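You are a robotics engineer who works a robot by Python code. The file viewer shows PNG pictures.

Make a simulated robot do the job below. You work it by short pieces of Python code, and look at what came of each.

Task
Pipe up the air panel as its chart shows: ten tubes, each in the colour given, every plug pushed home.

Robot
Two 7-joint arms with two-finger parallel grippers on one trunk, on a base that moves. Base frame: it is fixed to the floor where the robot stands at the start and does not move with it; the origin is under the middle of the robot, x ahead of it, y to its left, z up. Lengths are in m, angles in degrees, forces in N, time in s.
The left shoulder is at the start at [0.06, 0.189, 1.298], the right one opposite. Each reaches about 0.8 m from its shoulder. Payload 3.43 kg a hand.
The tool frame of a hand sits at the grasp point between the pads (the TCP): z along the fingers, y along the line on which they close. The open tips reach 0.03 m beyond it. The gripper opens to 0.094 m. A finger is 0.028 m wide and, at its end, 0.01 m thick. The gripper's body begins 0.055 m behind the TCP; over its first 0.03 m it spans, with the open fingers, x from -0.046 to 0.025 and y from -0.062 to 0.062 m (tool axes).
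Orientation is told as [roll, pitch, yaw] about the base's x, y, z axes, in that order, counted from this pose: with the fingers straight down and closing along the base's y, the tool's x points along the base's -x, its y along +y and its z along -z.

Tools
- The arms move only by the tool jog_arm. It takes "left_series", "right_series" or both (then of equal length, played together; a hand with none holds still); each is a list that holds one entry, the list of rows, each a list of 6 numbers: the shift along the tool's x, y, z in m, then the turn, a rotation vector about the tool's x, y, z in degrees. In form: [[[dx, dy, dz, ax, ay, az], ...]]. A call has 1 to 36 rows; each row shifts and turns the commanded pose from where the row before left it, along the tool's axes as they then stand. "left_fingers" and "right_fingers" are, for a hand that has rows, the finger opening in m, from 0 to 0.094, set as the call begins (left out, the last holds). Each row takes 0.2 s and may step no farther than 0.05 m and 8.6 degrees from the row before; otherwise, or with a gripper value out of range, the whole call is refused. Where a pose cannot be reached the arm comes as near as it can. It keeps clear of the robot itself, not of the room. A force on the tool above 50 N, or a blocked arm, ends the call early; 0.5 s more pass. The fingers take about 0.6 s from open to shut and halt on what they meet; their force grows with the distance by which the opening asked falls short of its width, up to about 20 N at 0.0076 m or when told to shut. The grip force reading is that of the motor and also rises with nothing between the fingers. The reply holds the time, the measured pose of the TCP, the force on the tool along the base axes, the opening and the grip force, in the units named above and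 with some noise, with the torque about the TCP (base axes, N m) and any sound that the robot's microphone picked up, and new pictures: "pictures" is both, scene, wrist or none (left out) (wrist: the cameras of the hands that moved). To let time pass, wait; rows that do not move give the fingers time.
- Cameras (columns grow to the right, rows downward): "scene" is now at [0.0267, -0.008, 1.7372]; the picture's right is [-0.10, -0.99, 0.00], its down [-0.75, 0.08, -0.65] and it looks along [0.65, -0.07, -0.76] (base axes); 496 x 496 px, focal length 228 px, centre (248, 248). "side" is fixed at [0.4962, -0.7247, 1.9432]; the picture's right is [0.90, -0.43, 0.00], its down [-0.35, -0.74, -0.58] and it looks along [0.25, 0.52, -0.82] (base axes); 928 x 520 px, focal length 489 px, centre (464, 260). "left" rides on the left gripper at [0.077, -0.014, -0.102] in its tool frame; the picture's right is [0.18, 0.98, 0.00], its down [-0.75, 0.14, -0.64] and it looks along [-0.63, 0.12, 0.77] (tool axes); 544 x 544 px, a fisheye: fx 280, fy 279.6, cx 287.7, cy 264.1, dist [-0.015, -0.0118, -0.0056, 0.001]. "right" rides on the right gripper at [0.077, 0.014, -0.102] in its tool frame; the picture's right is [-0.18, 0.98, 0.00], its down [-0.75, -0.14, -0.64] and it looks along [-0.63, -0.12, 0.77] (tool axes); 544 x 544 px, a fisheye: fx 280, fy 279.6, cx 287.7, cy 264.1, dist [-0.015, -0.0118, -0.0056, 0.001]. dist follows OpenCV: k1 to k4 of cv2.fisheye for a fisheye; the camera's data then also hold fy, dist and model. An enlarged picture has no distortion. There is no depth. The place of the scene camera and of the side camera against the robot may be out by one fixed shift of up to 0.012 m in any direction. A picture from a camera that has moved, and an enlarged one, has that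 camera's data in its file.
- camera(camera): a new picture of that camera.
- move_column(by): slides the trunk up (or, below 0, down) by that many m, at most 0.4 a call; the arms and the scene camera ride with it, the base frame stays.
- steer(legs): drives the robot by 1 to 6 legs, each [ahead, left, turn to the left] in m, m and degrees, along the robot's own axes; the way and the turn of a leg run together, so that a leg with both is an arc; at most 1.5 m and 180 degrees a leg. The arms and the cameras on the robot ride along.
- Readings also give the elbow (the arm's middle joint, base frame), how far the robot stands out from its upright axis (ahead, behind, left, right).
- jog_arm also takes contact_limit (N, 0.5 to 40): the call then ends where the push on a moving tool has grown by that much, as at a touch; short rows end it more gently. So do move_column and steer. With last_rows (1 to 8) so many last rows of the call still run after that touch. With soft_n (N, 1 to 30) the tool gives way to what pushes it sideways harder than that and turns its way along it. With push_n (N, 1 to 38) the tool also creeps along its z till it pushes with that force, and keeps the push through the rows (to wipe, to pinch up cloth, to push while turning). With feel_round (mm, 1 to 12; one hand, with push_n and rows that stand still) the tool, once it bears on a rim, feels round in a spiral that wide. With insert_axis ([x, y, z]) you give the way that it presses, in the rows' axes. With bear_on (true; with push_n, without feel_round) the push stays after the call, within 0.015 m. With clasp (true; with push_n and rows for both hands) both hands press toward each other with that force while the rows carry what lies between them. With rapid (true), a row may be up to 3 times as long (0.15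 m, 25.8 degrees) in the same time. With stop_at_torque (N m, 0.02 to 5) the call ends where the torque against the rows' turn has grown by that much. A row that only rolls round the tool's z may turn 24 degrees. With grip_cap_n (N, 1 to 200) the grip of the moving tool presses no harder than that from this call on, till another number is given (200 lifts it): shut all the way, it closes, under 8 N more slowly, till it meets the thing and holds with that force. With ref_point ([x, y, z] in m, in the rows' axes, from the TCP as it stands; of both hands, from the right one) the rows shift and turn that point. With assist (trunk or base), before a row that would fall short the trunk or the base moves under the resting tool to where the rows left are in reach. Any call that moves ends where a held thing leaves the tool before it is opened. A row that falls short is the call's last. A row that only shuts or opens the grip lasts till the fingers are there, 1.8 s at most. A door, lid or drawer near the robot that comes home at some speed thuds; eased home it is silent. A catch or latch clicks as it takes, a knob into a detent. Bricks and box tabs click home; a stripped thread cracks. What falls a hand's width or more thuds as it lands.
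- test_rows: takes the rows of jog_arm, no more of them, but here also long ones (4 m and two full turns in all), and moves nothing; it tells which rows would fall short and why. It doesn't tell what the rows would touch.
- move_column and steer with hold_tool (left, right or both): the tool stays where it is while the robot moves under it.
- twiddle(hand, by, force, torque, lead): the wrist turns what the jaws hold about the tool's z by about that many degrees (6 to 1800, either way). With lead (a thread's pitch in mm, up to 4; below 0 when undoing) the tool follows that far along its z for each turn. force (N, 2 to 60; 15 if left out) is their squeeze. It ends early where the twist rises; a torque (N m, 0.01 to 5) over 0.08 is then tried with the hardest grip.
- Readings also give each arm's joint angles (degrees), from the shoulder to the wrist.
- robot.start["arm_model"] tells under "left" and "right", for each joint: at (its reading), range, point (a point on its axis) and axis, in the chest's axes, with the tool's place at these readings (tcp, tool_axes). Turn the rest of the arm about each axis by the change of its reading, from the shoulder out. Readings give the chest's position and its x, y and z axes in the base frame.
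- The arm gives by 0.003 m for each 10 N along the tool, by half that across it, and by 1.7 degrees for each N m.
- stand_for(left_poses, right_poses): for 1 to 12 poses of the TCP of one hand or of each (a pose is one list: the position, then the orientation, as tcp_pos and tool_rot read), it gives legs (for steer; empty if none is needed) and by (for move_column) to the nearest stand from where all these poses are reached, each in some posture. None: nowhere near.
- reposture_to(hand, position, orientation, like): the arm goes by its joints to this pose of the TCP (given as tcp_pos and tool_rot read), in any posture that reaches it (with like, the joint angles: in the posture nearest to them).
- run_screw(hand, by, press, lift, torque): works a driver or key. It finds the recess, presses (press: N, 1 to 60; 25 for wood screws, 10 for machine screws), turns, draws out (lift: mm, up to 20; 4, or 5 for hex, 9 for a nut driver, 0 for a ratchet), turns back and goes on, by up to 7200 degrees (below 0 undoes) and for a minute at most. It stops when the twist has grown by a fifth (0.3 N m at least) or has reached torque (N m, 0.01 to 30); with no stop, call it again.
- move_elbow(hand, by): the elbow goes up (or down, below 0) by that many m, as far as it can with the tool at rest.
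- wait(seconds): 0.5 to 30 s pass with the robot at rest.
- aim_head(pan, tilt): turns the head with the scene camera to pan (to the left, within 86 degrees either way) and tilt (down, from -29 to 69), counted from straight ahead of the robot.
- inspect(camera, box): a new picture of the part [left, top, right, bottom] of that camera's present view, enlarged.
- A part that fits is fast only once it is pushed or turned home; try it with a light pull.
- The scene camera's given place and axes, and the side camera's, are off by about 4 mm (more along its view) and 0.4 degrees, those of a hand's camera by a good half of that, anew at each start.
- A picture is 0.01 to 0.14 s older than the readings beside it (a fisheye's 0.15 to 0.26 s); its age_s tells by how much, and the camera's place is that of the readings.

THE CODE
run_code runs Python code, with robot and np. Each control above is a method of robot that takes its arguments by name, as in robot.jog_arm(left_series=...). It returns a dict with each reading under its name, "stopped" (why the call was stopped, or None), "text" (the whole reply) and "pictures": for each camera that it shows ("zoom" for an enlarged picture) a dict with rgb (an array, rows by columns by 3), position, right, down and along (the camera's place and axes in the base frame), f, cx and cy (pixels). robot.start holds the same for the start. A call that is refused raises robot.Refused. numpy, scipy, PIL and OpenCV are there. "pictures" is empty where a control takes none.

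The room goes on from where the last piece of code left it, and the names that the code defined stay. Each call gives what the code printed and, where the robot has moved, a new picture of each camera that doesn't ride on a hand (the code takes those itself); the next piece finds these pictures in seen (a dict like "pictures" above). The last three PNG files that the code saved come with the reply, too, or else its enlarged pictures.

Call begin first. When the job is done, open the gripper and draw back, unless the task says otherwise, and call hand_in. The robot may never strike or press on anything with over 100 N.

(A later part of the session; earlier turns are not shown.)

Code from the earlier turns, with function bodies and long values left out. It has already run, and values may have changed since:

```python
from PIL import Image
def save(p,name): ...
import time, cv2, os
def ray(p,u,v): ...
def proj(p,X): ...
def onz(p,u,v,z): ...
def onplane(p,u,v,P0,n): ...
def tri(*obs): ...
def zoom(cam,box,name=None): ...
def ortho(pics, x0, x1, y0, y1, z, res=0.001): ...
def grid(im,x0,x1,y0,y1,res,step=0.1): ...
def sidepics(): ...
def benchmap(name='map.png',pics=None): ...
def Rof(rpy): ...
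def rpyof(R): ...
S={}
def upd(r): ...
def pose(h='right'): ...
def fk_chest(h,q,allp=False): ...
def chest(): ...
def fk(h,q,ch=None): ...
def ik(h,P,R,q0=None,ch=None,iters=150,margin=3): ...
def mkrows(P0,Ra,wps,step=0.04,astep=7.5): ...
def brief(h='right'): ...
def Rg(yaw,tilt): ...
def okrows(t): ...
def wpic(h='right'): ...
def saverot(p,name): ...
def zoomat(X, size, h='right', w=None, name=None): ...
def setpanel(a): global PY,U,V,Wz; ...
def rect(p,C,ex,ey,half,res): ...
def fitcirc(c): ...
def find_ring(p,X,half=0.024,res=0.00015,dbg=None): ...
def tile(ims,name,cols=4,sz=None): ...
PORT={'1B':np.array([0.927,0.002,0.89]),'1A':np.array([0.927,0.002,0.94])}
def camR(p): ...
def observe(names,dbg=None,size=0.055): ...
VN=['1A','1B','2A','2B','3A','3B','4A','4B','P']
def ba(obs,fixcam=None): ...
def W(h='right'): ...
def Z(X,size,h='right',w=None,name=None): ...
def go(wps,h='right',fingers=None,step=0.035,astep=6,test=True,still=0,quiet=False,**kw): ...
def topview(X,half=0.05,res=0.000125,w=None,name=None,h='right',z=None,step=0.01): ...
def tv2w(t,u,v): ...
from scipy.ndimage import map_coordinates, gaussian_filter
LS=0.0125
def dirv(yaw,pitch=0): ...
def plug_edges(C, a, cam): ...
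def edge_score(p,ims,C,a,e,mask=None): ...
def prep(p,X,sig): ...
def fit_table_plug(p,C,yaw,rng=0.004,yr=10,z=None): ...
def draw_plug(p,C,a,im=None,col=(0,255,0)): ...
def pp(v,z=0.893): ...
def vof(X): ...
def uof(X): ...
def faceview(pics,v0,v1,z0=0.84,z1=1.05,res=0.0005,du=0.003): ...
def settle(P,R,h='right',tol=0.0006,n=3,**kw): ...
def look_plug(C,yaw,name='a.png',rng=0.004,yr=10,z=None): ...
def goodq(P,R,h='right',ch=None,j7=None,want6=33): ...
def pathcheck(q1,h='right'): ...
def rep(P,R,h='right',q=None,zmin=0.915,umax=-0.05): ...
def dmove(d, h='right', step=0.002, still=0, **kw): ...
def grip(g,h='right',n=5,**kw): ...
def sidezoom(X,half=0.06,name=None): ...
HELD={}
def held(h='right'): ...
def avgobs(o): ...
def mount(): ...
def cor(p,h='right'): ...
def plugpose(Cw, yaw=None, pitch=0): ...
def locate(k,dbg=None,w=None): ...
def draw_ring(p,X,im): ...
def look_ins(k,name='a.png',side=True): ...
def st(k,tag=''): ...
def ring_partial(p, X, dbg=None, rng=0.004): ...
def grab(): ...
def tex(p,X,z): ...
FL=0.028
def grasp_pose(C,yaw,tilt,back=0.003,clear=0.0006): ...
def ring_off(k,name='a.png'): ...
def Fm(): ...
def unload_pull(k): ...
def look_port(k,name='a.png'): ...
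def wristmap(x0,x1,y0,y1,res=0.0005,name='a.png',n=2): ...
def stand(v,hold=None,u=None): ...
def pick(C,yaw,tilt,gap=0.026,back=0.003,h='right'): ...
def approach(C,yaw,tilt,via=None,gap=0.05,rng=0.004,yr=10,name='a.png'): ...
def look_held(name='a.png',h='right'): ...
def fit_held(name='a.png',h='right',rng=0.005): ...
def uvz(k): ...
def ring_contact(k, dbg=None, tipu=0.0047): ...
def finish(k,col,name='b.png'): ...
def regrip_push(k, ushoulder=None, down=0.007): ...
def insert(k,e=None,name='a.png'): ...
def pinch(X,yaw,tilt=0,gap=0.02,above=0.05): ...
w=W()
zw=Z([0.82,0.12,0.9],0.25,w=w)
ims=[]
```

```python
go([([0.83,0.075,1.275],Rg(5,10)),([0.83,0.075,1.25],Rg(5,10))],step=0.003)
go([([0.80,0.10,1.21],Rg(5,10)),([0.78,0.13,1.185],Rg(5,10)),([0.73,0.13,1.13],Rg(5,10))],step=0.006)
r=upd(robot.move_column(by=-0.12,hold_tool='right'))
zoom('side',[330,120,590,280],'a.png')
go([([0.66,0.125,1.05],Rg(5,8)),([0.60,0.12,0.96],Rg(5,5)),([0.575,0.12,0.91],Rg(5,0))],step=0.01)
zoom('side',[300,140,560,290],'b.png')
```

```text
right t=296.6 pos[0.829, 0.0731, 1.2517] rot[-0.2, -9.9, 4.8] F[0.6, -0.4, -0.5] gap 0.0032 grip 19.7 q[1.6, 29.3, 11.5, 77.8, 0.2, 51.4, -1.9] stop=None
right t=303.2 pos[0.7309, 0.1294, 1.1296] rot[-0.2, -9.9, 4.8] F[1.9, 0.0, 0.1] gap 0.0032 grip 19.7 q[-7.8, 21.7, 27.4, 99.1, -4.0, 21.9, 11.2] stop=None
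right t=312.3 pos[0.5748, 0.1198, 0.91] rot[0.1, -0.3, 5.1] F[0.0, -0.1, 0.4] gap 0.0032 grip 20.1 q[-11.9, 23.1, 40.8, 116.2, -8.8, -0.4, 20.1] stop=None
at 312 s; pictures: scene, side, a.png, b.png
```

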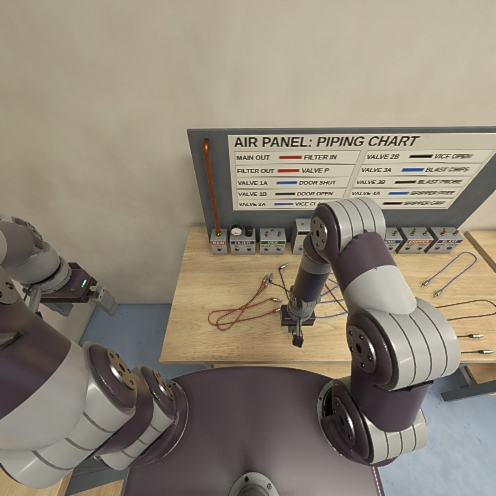

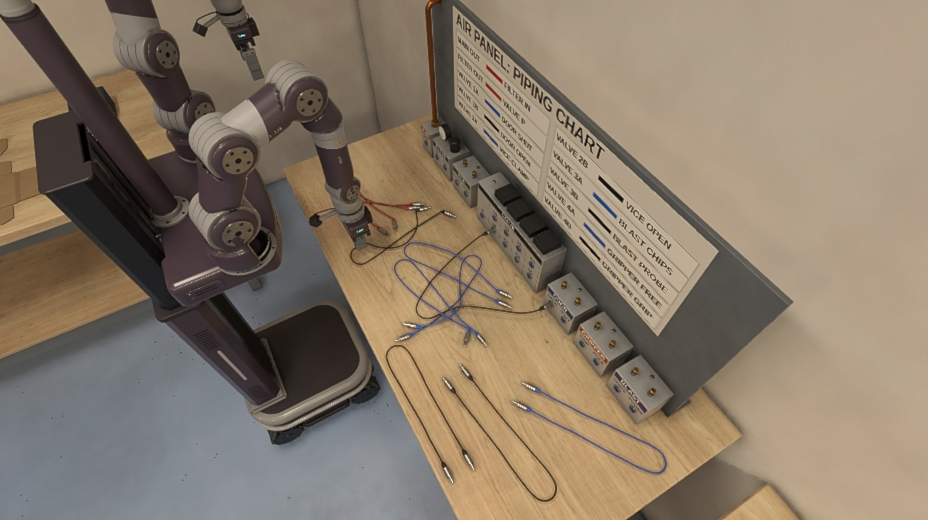

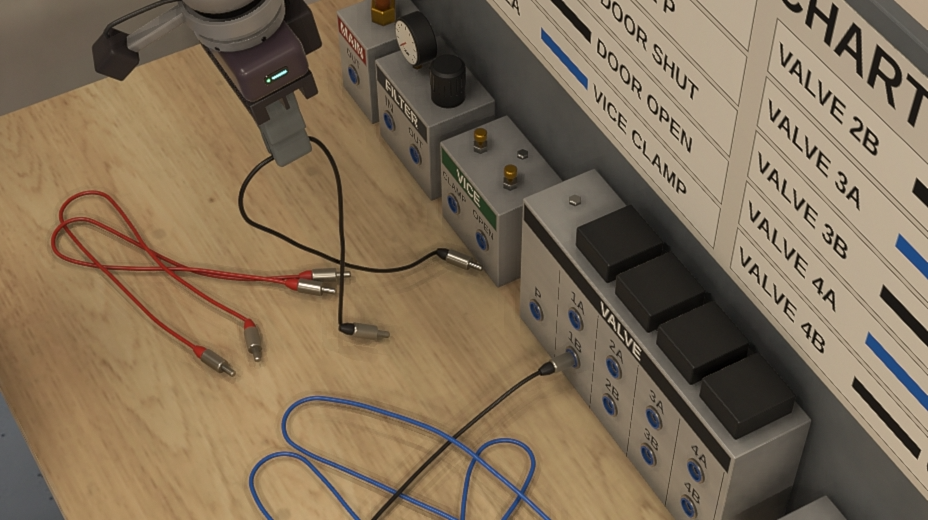

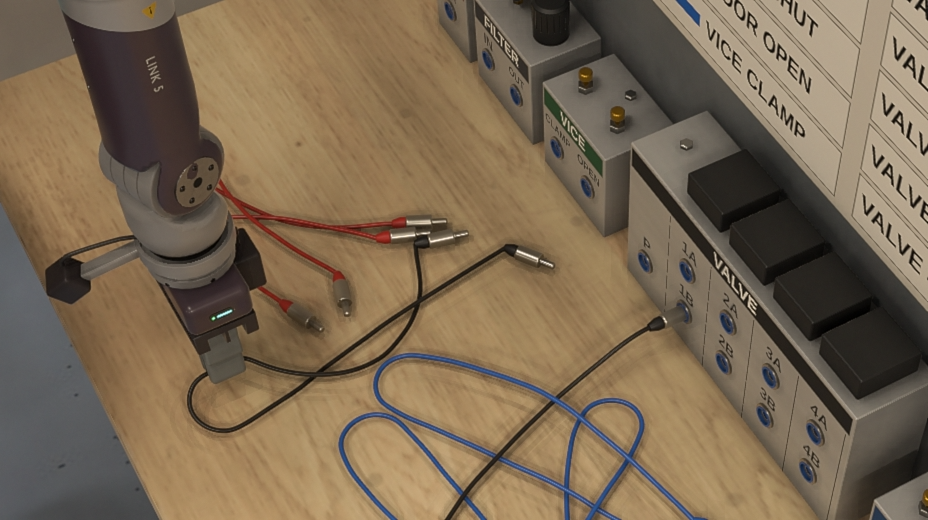

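```python
r=upd(robot.move_column(by=-0.07,hold_tool='right')); print(brief(),S['chest position'])
go([([0.60,0.05,0.93],Rg(15,0)),([0.62,-0.09,0.93],Rg(40,0))],step=0.01,still=2)
zoom('side',[300,140,560,290],'b.png')
```

```text
right t=313.9 pos[0.5745, 0.1194, 0.9103] rot[0.1, -0.4, 5.1] F[0.0, -0.1, -0.5] gap 0.0032 grip 19.9 q[-11.8, 33.2, 8.5, 138.2, -20.6, -0.2, 31.8] stop=None [0.2571, 0.2312, 1.1563]
right t=319.8 pos[0.6204, -0.0882, 0.9299] rot[0.2, 0.1, 39.9] F[0.0, 0.7, -0.5] gap 0.0032 grip 20.0 q[29.7, 43.7, -13.1, 135.3, 0.1, 14.2, -65.2] stop=None
at 320 s; pictures: scene, side, b.png
```

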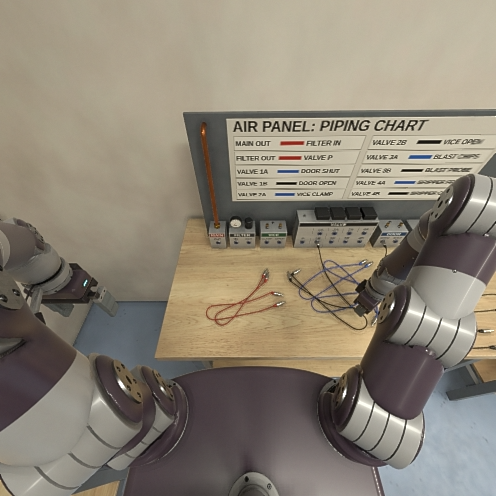

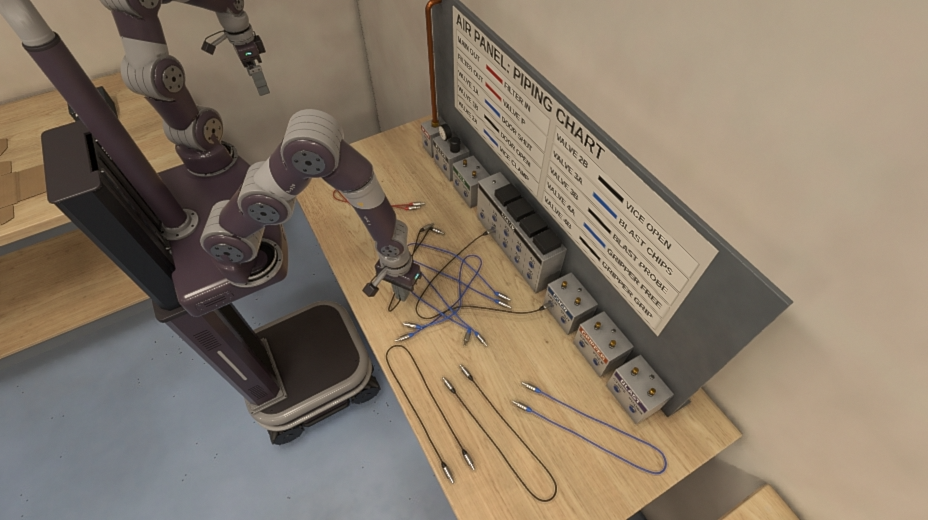

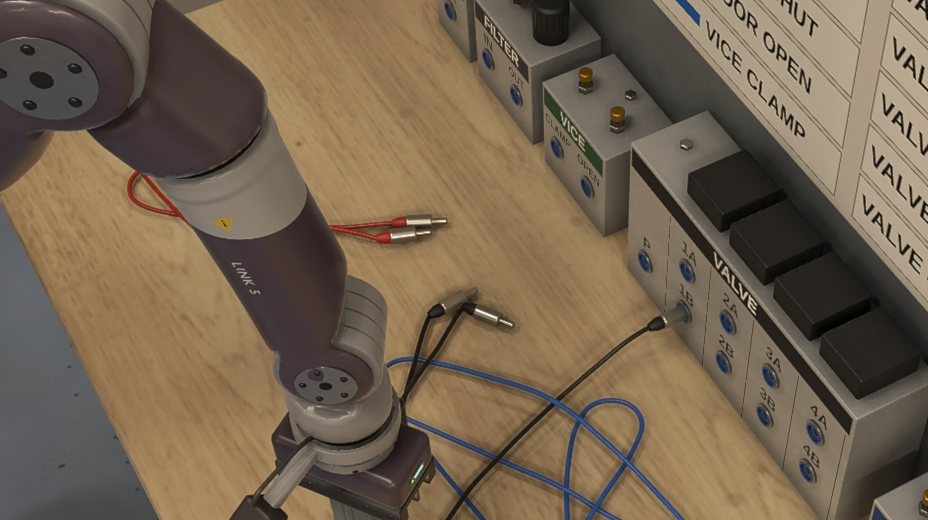

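```python
dmove([0,0,-0.02],step=0.005); grip(0.03); dmove([0,0,0.08],step=0.02)
go([([0.70,0.05,1.0],Rg(10,5)),([0.76,0.14,0.99],Rg(5,0))],fingers=0.094,still=2)
wristmap(0.6,0.9,0.0,0.3,res=0.00035);
```

```text
right t=327.4 pos[0.7628, 0.1399, 0.9882] rot[-0.1, -0.1, 4.8] F[-0.1, -0.2, -0.9] gap 0.0940 grip 0.1 q[-7.5, 49.3, -16.8, 106.0, -0.1, 41.3, 7.3] stop=None
at 327 s; pictures: scene, side, a.png
```

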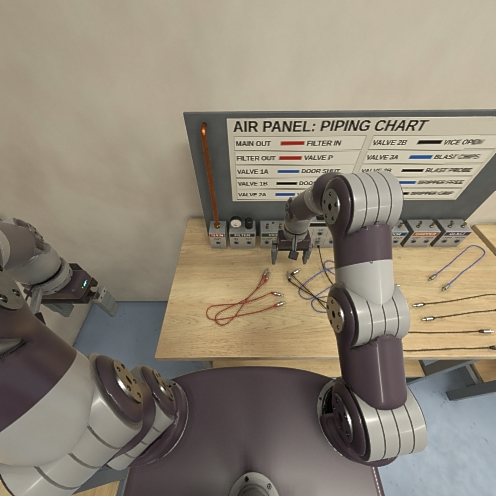

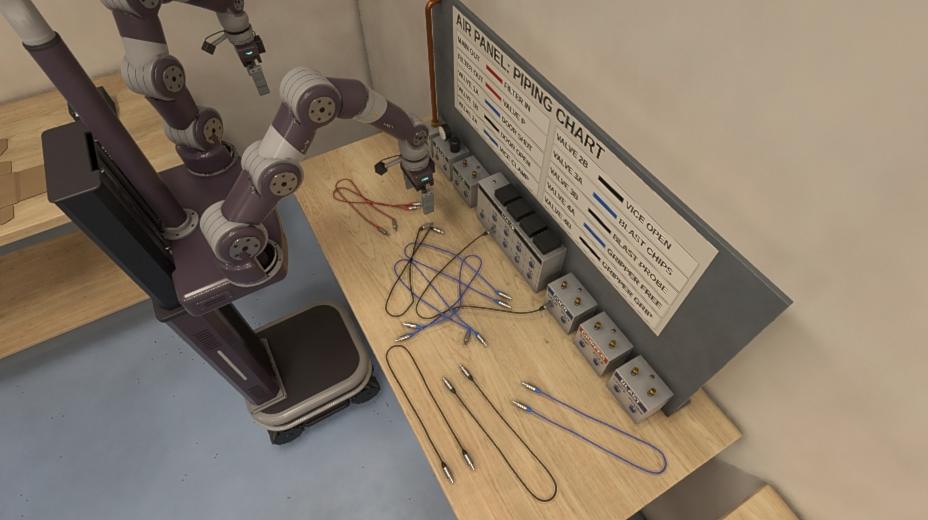

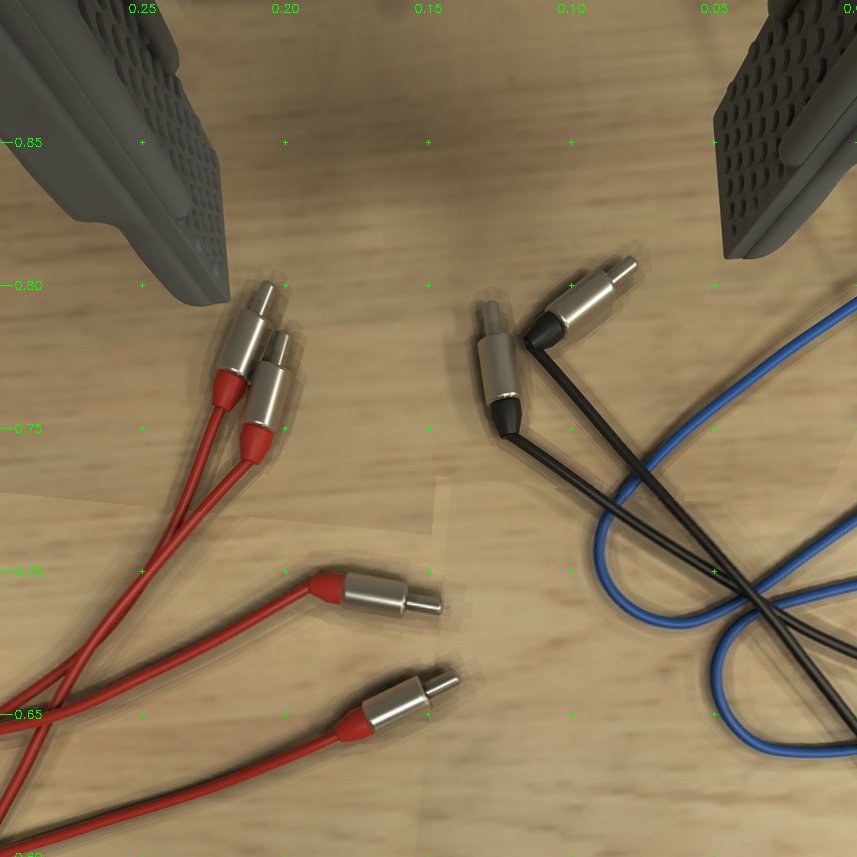

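```python
dmove([0,0,0.02],step=0.02)
stand(0.17,hold='right'); r=upd(robot.move_column(by=-0.03,hold_tool='right'))
C,yaw=approach([0.8024,0.0879],-48,19)
```

```text
stand [0.2688, 0.1193, 4.3] u,v -0.640 0.169 None
right t=335.0 pos[0.7853, 0.1059, 0.9187] rot[0.0, -18.9, -48.2] F[0.2, 0.0, 0.3] gap 0.0497 grip 0.0 q[-24.0, 55.0, -11.5, 99.8, -32.1, 36.5, 102.6] stop=None
plug [0.7984 0.0909 0.858 ] -52.1 score 0.65 moved [-4.  3.  0.]
at 335 s; pictures: scene, side, a.png
```

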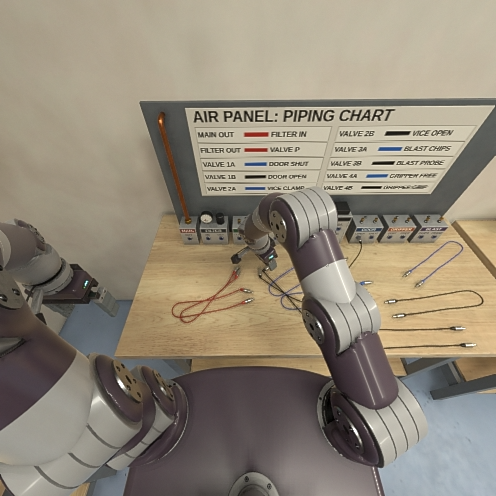

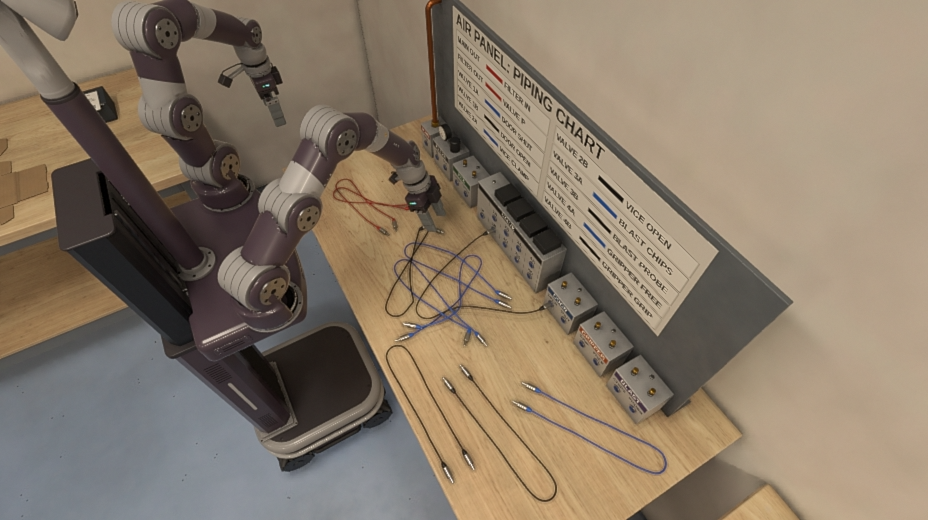

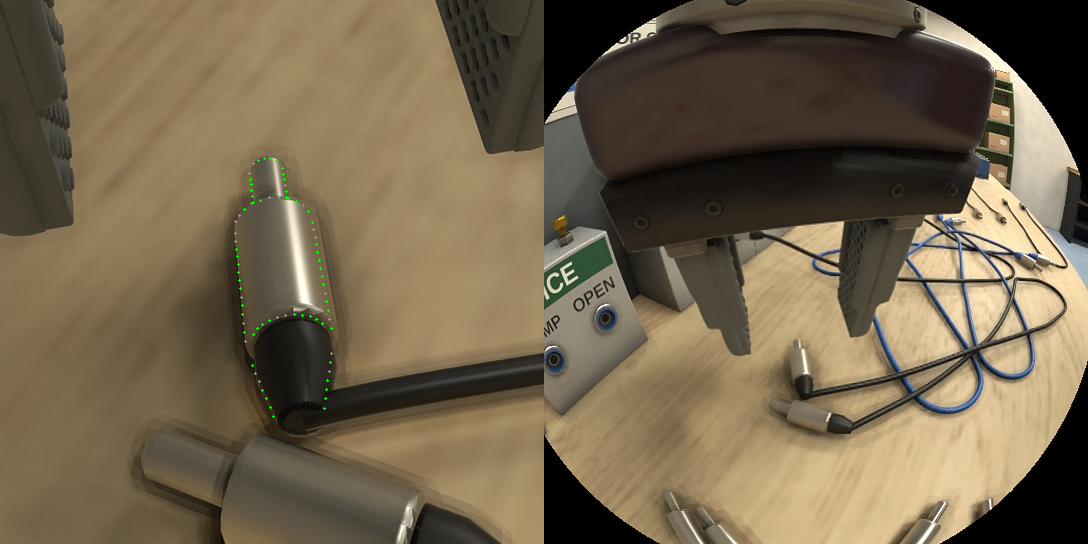

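```python
RB=0.0062; RS=0.0028
def to_port(k,via=None,name='a.png'):
    go((via or [])+[plugpose(PORT[k]-U*0.04),plugpose(PORT[k]-U*0.019)+(0.007,)],step=0.015,still=3); st(k)
    return ring_off(k,name)
ok=pick(C,yaw+1,19,gap=0.024,back=0.0); print(ok)
if ok:
    dmove([0,0,0.04],step=0.01,still=2); fit_held('b.png')
    tgt='2B'
    e,sc=to_port(tgt,[plugpose([0.80,0.06,0.935],-25),plugpose([0.85,-0.04,0.935],0)])
```

```text
touch True dz vs plan -0.8 xy err [-0.2  0.7]
grip 0.0114 20.0
plug in tool [-13.4582  -0.5424  31.3004]
True
held shift 1.6 mm per-edge [2.4 1.6 0.9] [0.45 0.58 0.7 ]
shoulder ahead of finger corner 2.3 mm, of box 1.0 mm
right t=348.7 pos[0.8807, -0.0551, 0.9157] rot[0.3, -19.1, 4.7] F[-0.7, -0.5, 0.0] gap 0.0114 grip 20.4 q[4.3, 56.9, -9.9, 93.4, 5.2, 20.5, -9.3] stop=None
 uvz [-19.1  -2.9  -1.5] F [-0.7 -0.4  0. ] M [0.01, -0.01, 0.04] gap 0.0114 [] 
ring score 33, ring-map v,z -0.7 0.6; needed v,z 2.3 2.1; tip u -6.6
at 349 s; pictures: scene, side, b.png, a.png
```

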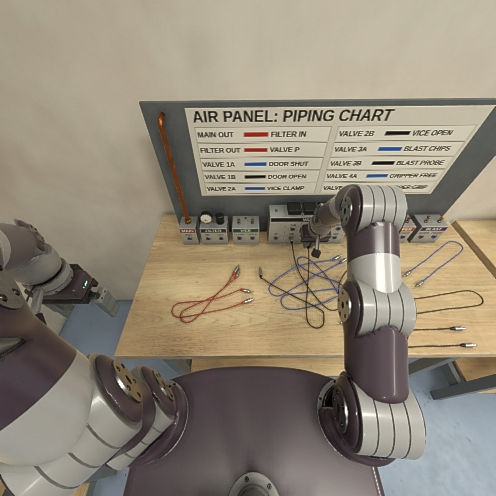

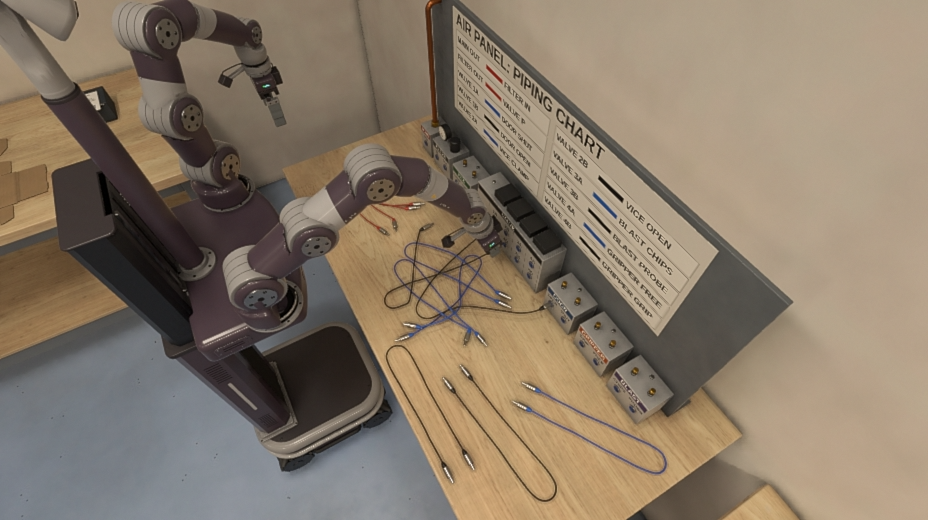

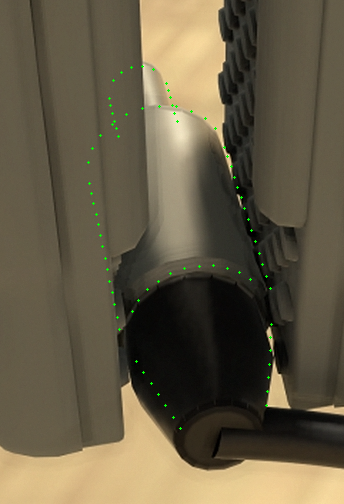

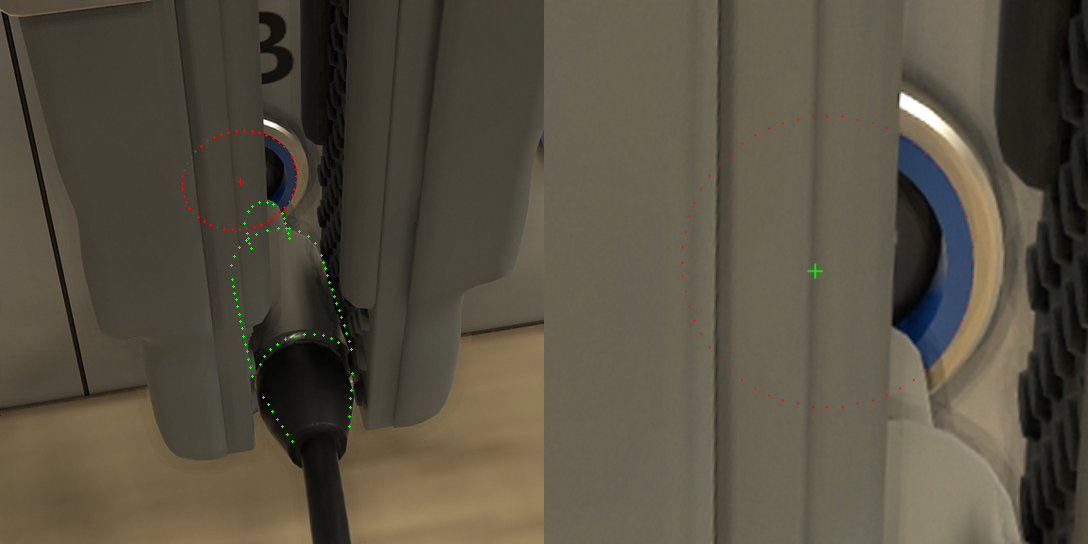

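```python
for k in VN: PORT[k]=PORT[k]+U*0.001
HELD['C'][1]=0.0003
def complete(k,col,e):
    ok=insert(k,e)
    if not ok and 'u0' in HELD: ok=regrip_push(k,HELD.pop('u0')+0.0083)
    if ok: return finish(k,col)
    return False
complete(tgt,'black',e-Wz*0.0008-V*0.0003)
```

```text
touch uvz [-9.1  0.5  3. ] F [-1.  -0.1 -0.4] M [0.03, 0.01, 0.03] gap 0.0114 [] stopped in row 8 (right hand): the force on the tool changed
   needed v,z -0.5 -0.7 score 17
-9.0:[-4, -1, 1] -7.2:[-8, 0, 0] -7.0:[-10, 0, 1] -6.3:[-11, 0, 0] -5.7:[-15, -1, -2] -4.3:[-17, 0, -1] -3.8:[-19, 1, -3] -3.3:[-20, 1, -2]
NO SNAP YET
m regrip uvz [-0.8  0.4  0. ] F [ 0.2  0.2 -0.1] M [-0.01, -0.05, 0.01] gap 0.0 [] 
m uvz [ 1.4 -0.3 -0.9] F [ 0.1  0.1 -0. ] M [0.0, -0.01, -0.02] gap 0.0 [] 
m uvz [2.2 0.4 1. ] F [ 0.  -0.1 -0.2] M [-0.01, -0.01, 0.0] gap 0.0 [] 
m uvz [ 5.2 -0.2  0.1] F [0.  0.1 0.1] M [0.01, 0.0, -0.01] gap 0.0 [] 
m uvz [5.4 0.2 1.1] F [-2.8 -0.4 -0.3] M [0.01, -0.18, -0.05] gap 0.0 [] 
m uvz [6.  0.4 1.1] F [-6.5 -0.5 -0.3] M [0.05, -0.46, -0.09] gap 0.0 [] 
m uvz [6.  0.4 1.1] F [-10.2  -0.3  -0.6] M [0.04, -0.53, -0.1] gap 0.0 [] 
m uvz [6.  0.3 1.1] F [-14.8  -0.4  -0.6] M [0.06, -0.59, -0.12] gap 0.0 [] 
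m uvz [6.  0.4 1.1] F [-19.3   1.8  -1.2] M [0.09, -0.59, -0.07] gap 0.0 [] 
m uvz [6.  0.4 1.1] F [-23.3   2.3  -1. ] M [0.06, -0.7, -0.1] gap 0.0 [] 
m uvz [6.  0.4 1.1] F [-26.1   1.8  -1. ] M [0.06, -0.76, -0.1] gap 0.0 []
at 381 s; pictures: scene, side, a.png
```

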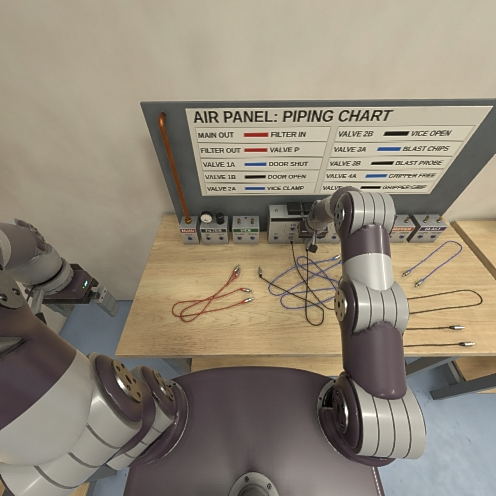

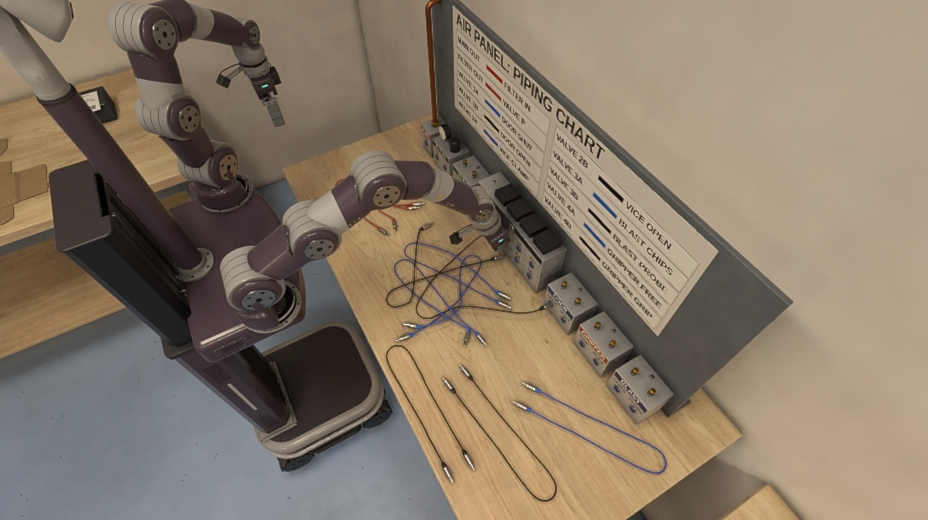

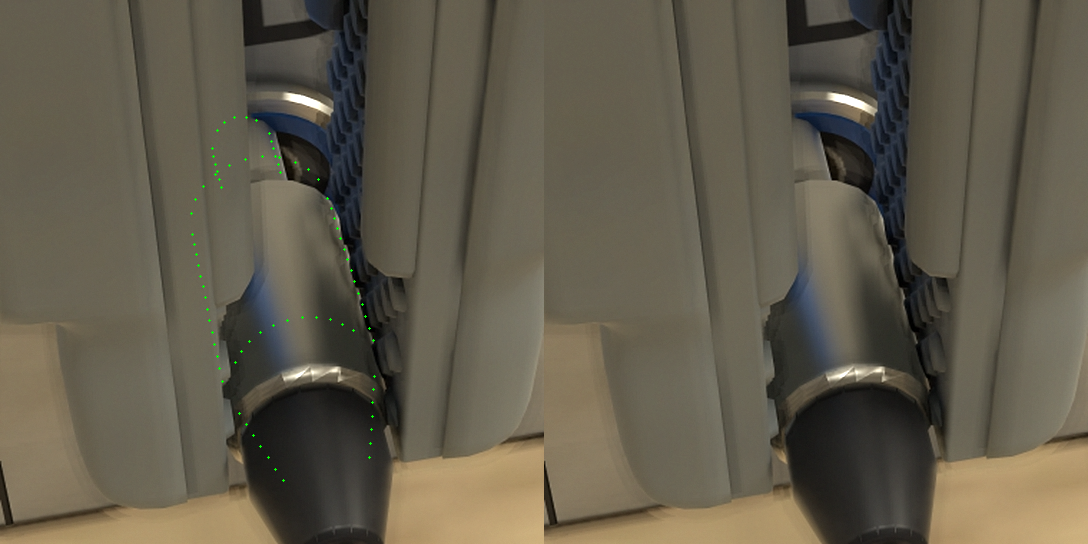

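```python
MISHAPS=['2B: plug dropped 4 cm to bench, empty fingers pushed valve block face 26 N']
dmove(-U*0.02,step=0.004); dmove(-U*0.025+Wz*0.03,step=0.01,fingers=0.06,still=3); print(brief())
import glob
fs=sorted(glob.glob('*_zoom.png'),key=lambda f:int(f.split('_')[0]))[-8:]; print(fs)
tile([np.clip(np.array(Image.open(f).convert('RGB'))[::-1,::-1]*1.4,0,255).astype(np.uint8) for f in fs[-4:-1]],'a.png',sz=480)
w=W(); saverot(w,'b.png')
```

```text
right t=384.1 pos[0.871, -0.0536, 0.9403] rot[0.1, -19.0, 4.8] F[-0.1, -0.5, 0.5] gap 0.0600 grip 0.1 q[4.2, 52.0, -8.7, 95.9, 4.6, 21.9, -8.5] stop=None
[]
Traceback (most recent call last):
  File "code65", line 6, in <module>
    tile([np.clip(np.array(Image.open(f).convert('RGB'))[::-1,::-1]*1.4,0,255).astype(np.uint8) for f in fs[-4:-1]],'a.png',sz=480)
    ~~~~^^^^^^^^^^^^^^^^^^^^^^^^^^^^^^^^^^^^^^^^^^^^^^^^^^^^^^^^^^^^^^^^^^^^^^^^^^^^^^^^^^^^^^^^^^^^^^^^^^^^^^^^^^^^^^^^^^^^^^^^^^^
  File "code13", line 34, in tile
    h=max(i.shape[0] for i in ims);w=max(i.shape[1] for i in ims); cols=min(cols,len(ims)); rows=-(-len(ims)//cols)
ValueError: max() iterable argument is empty
at 384 s; pictures: scene, side
```

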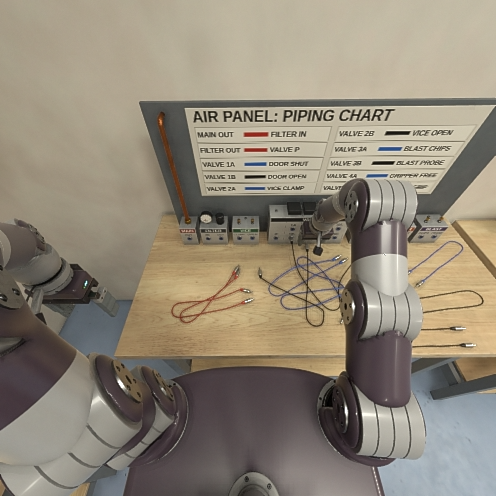

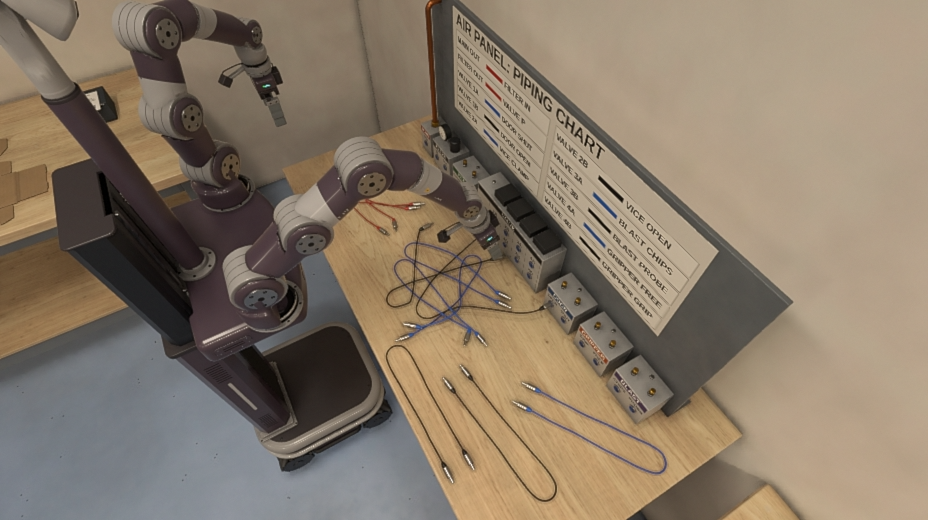

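```python
print(os.getcwd(),sorted(os.listdir('.'))[:20])
dmove(-U*0.02,step=0.01,fingers=0.094,still=4)
w=W(); saverot(w,'b.png'); t=topview([0.885,-0.055],0.05,res=0.0002,w=w); Image.fromarray(grid(t['im'],0.835,0.935,-0.105,-0.005,0.0002,0.02)).save('a.png')
```

```text
/workdir/runs/start0 ['.link', '.mark', '.new', '.shown', 'a.png', 'b.png', 'c.png', 'map.png', 'now.json', 'pics', 'printed.txt']
at 386 s; pictures: scene, side, b.png, a.png
```

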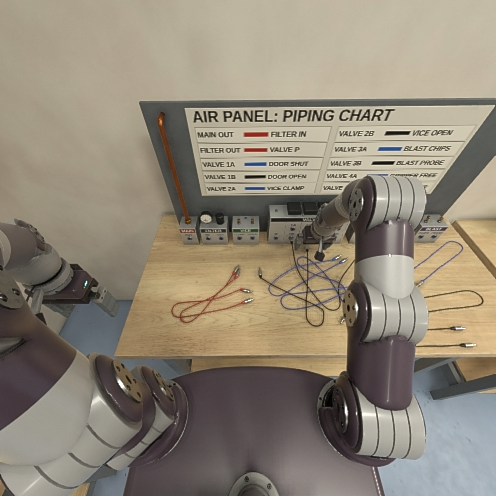

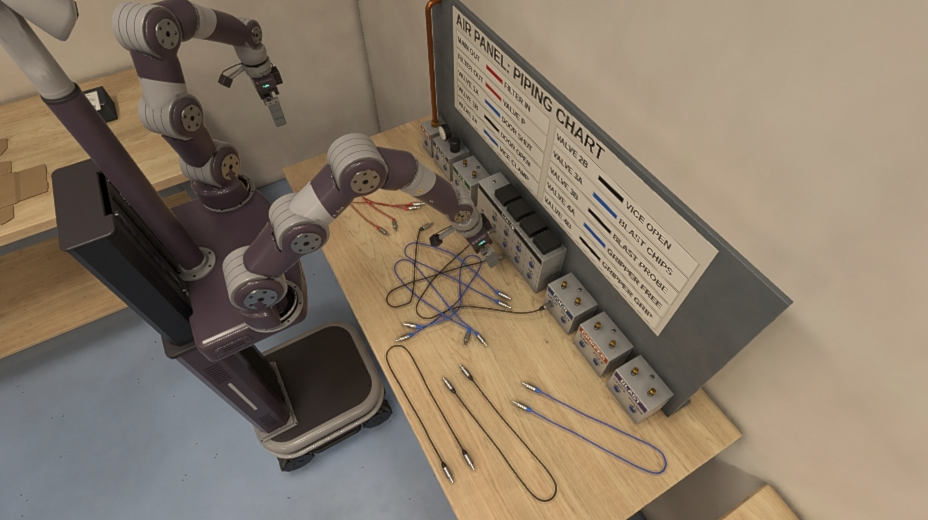

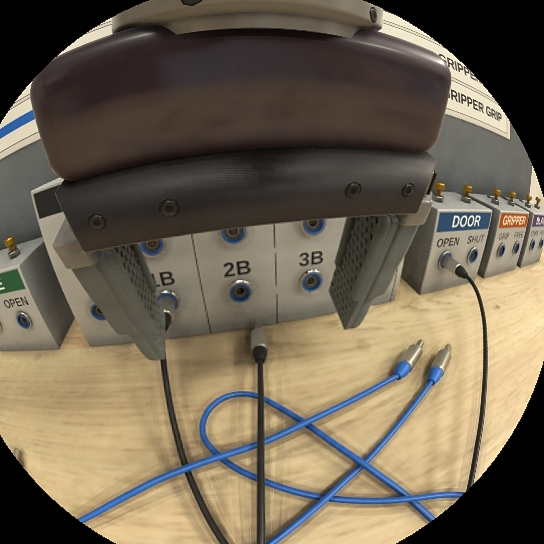

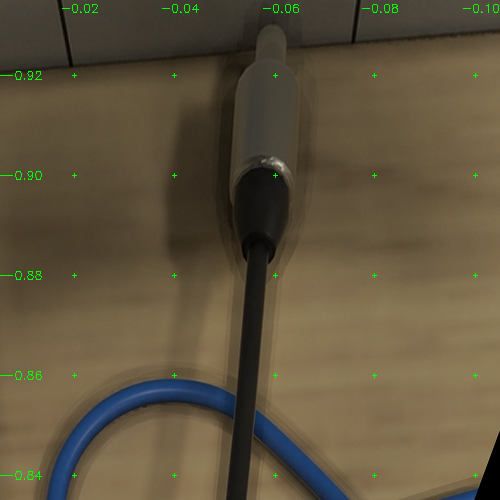

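```python
fs=sorted(glob.glob('pics/*_zoom.png'),key=lambda f:int(os.path.basename(f).split('_')[0]))[-8:]; print(fs)
tile([np.clip(np.array(Image.open(f).convert('RGB'))[::-1,::-1]*1.4,0,255).astype(np.uint8) for f in fs[-6:-3]],'a.png',sz=480)
```

```text
['pics/572_zoom.png', 'pics/580_zoom.png', 'pics/589_zoom.png', 'pics/593_zoom.png', 'pics/594_zoom.png', 'pics/599_zoom.png', 'pics/613_zoom.png', 'pics/633_zoom.png']
at 386 s; pictures: a.png
```

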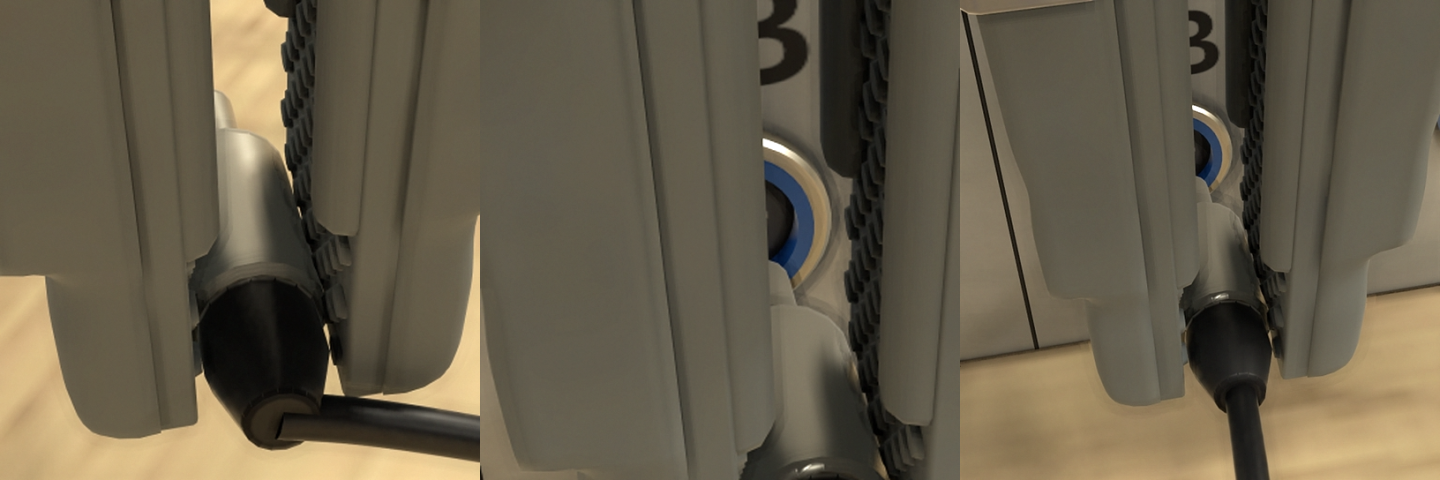

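```python
fs=sorted(glob.glob('pics/*_zoom.png'),key=lambda f:int(os.path.basename(f).split('_')[0])); print([os.path.basename(f)[:-9] for f in fs[-50:]])
def ld(n): return np.clip(np.array(Image.open('pics/%s_zoom.png'%n).convert('RGB'))[::-1,::-1]*1.5,0,255).astype(np.uint8)
ns=[os.path.basename(f)[:-9] for f in fs[-50:]]
ims=[]
for n in ns:
    im=cv2.resize(ld(n),(130,130),interpolation=cv2.INTER_AREA); cv2.putText(im,n,(2,12),0,0.45,(0,255,0)); ims.append(im)
tile(ims,'a.png',10)
```

```text
['349', '356', '357', '363', '364', '375', '376', '391', '392', '404', '405', '410', '411', '412', '418', '427', '430', '434', '435', '440', '445', '465', '466', '486', '498', '499', '505', '515', '520', '522', '527', '536', '538', '542', '544', '546', '553', '556', '561', '569', '570', '571', '572', '580', '589', '593', '594', '599', '613', '633']
at 386 s; pictures: a.png
```

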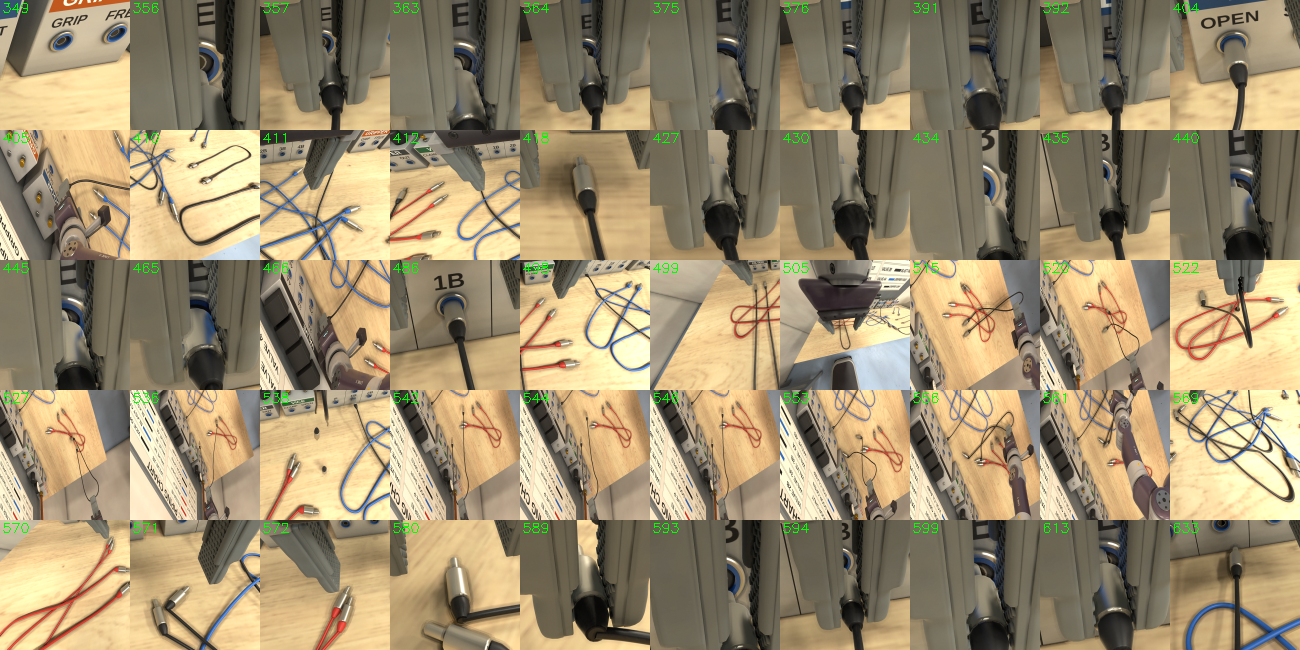

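```python
ims=[]
for n,lab in (('363','DOPEN ok'),('440','1B first'),('445','1B ok'),('599','2B miss')):
    im=cv2.resize(ld(n)[130:370,190:370],None,fx=2,fy=2,interpolation=cv2.INTER_CUBIC); cv2.putText(im,lab,(2,16),0,0.6,(0,255,0)); ims.append(im)
tile(ims,'a.png',4)
```

```text
at 386 s; pictures: a.png
```

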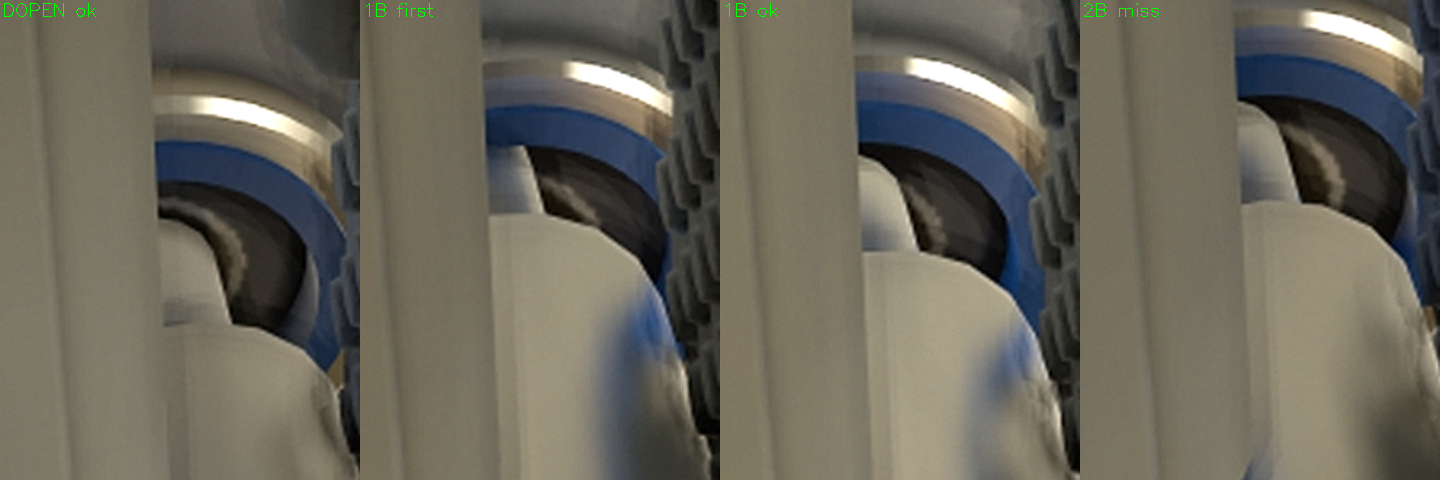

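```python
for k in PORT: PORT[k]=PORT[k]+U*0.0015-Wz*0.0005
def tipfit(p,h='right',rng=0.002):
    # slide the held-plug model so that its stem tip and barrel front match this picture
    C,a=held(h); P,R=pose(h); y=R[:,1]; ims=prep(p,C,0.0001); up=np.cross(a,y); up*=np.sign(up[2]); T=[]
    ds=np.arange(-rng,rng,0.0001)
    for s0,r,t0,t1 in((LS-0.0006,RS-0.0002,-50,-10),(-0.0005,RB,-40,-5)):
        th=np.radians(np.linspace(t0,t1,9))[:,None]; Q0=C+a*s0+r*(up*np.cos(th)+y*np.sin(th)); row=[]
        for d in ds:
            Q=Q0+up*d; u1=proj(p,Q+up*0.0003)-.5;u2=proj(p,Q-up*0.0003)-.5
            dd=np.stack([map_coordinates(c,u1.T[::-1],order=1,mode='nearest')-map_coordinates(c,u2.T[::-1],order=1,mode='nearest') for c in ims],1)
            row.append(np.tanh(np.linalg.norm(dd*[1,1.5,1.5],axis=1)/0.9).mean()*np.exp(-0.5*(d/0.002)**2))
        T.append(row)
    T=np.array(T); b=ds[T.argmax(1)]
    return (b[0] if abs(b[0]-b[1])<0.0009 else b[1]),b
def ring_meas(k,contact,dbg):
    C,a=held(); T=C+a*LS; X=PORT[k]+U*((T-PORT[k])@U-0.003) if contact else PORT[k]
    w=W(); p=Z(X,0.045,w=w); Xp,sc=ring_partial(p,X,None); dz,b=tipfit(p); e=Xp-T-Wz*dz
    im=np.clip(p['rgb']*1.5,0,255).astype(np.uint8); draw_plug(p,C+Wz*dz,a,im); draw_ring(p,Xp,im); dbg.append(np.ascontiguousarray(im[::-1,::-1][110:420,160:400]))
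    print('   %s needed v,z %.1f %.1f (ring score %.0f, ring-map %.1f %.1f, tip dz %s)'%('contact' if contact else 'standoff',e@V*1e3,e[2]*1e3,sc,(Xp-PORT[k])@V*1e3,(Xp-PORT[k])[2]*1e3,np.round(b*1e3,1)))
    return V*(e@V)+Wz*e[2],sc
def push_in(k,u0,log):
    # returns 'snap', 'flat' or 'stuck'
    for i in range(20):
        r=dmove(U*0.0018,step=0.001,still=3); F=Fm(); u=uvz(k)[0]; log.append('%.1f:%s'%(u*1e3,np.round(F).astype(int).tolist()))
        if 'heard' in r: log.append(r['heard'])
        if 'snap' in r.get('heard',''): return 'snap',i+1
        if i<3 and -F[0]>(3.7,5.6,7.2)[i]: return 'flat',i+1
        if -F[0]>19 or u>u0+0.0125: return 'stuck',i+1
    return 'stuck',20
def insert(k,name='a.png'):
    dbg=[]; HELD.pop('u0',None)
    e,sc=ring_meas(k,False,dbg)
    if sc<12: print('ring not seen'); tile(dbg,name); return False
    dmove(e+U*max(0,-0.0145-uvz(k)[0]),step=0.002)
    pat=[-Wz*0.0012,V*0.0012+Wz*0.0006,-V*0.0024,V*0.0012+Wz*0.0016]; tries=0; res=None
    for it in range(7):
        dmove(U*(-0.002-uvz(k)[0]),step=0.001,contact_limit=3); u0=uvz(k)[0]; print('touch uvz',np.round(uvz(k)*1e3,1))
        if u0<-0.013: print('touch too early'); break
        if u0>-0.0062: u0=-0.009
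        elif tries==0:
            e,sc=ring_meas(k,True,dbg)
            if np.linalg.norm(e)>0.0009 and sc>=8 and it<2:
                dmove(-U*0.002,step=0.002); dmove(e,step=0.002); continue
        log=[]; res,n=push_in(k,u0,log); print(' '.join(log),res)
        if res!='flat': break
        dmove(-U*(0.0018*n+0.0015),step=0.002)
        if tries==len(pat): break
        dmove(pat[tries],step=0.002); tries+=1
    tile(dbg,name,5)
    if res=='snap':
        if -Fm()[0]<13: dmove(U*0.0015,step=0.001,still=3); st(k,'m seat')
        return True
    if res=='stuck':
        for i in range(4):
            if Fm()[0]>-1.5: break
            dmove(U*max(-0.006,Fm()[0]/2800),step=0.002,still=3)
        HELD['u0']=u0; print('NO SNAP YET'); look_held('b.png')
    return False
def regrip_push(k,down=0.007):
    F=Fm(); grip(0.021)
    t=np.radians(HELD['tilt']); want=max(0.014*np.cos(t)+FL*np.sin(t),0.046*np.cos(t)-0.061*np.sin(t) if k in VN else 0)+0.004; P,R=pose()
    Cw=PORT[k]+U*(HELD['u0']+0.0083); have=(Cw-P)@U
    dmove(U*(have-want)-Wz*down+V*np.clip(F[1]/3000,-0.001,0.001),step=0.003,still=1)
    grip(0.0); P,R=pose(); Cl=R.T@(Cw-P); Cl[1]=0; HELD['C']=Cl; st(k,'m regrip')
    if S['right_finger_gap']<0.009: print('EMPTY'); return False
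    snap=False
    for i in range(12):
        r=dmove(U*0.0018,step=0.001,still=3); st(k,'m')
        if 'heard' in r: snap='snap' in r['heard']
        if snap or -Fm()[0]>19: break
    if snap and -Fm()[0]<13: dmove(U*0.0015,step=0.001,still=3); st(k,'m seat')
    return snap
def to_port(k,via=None):
    go((via or [])+[plugpose(PORT[k]-U*0.04),plugpose(PORT[k]-U*0.02)+(0.007,)],step=0.015,still=3)
def complete(k,col):
    if insert(k): return finish(k,col)
    return False
C,yaw=approach([0.914,-0.0585],-3,19)
```

```text
right t=386.9 pos[0.8874, -0.057, 0.918] rot[0.2, -19.0, -3.0] F[-0.2, -0.8, 0.1] gap 0.0499 grip 0.1 q[3.6, 56.7, -7.8, 90.0, -2.6, 22.0, 6.0] stop=None
plug [ 0.9154 -0.0586  0.8582] -3.2 score 0.66 moved [ 1.4 -0.1  0. ]
at 387 s; pictures: scene, side, a.png
```

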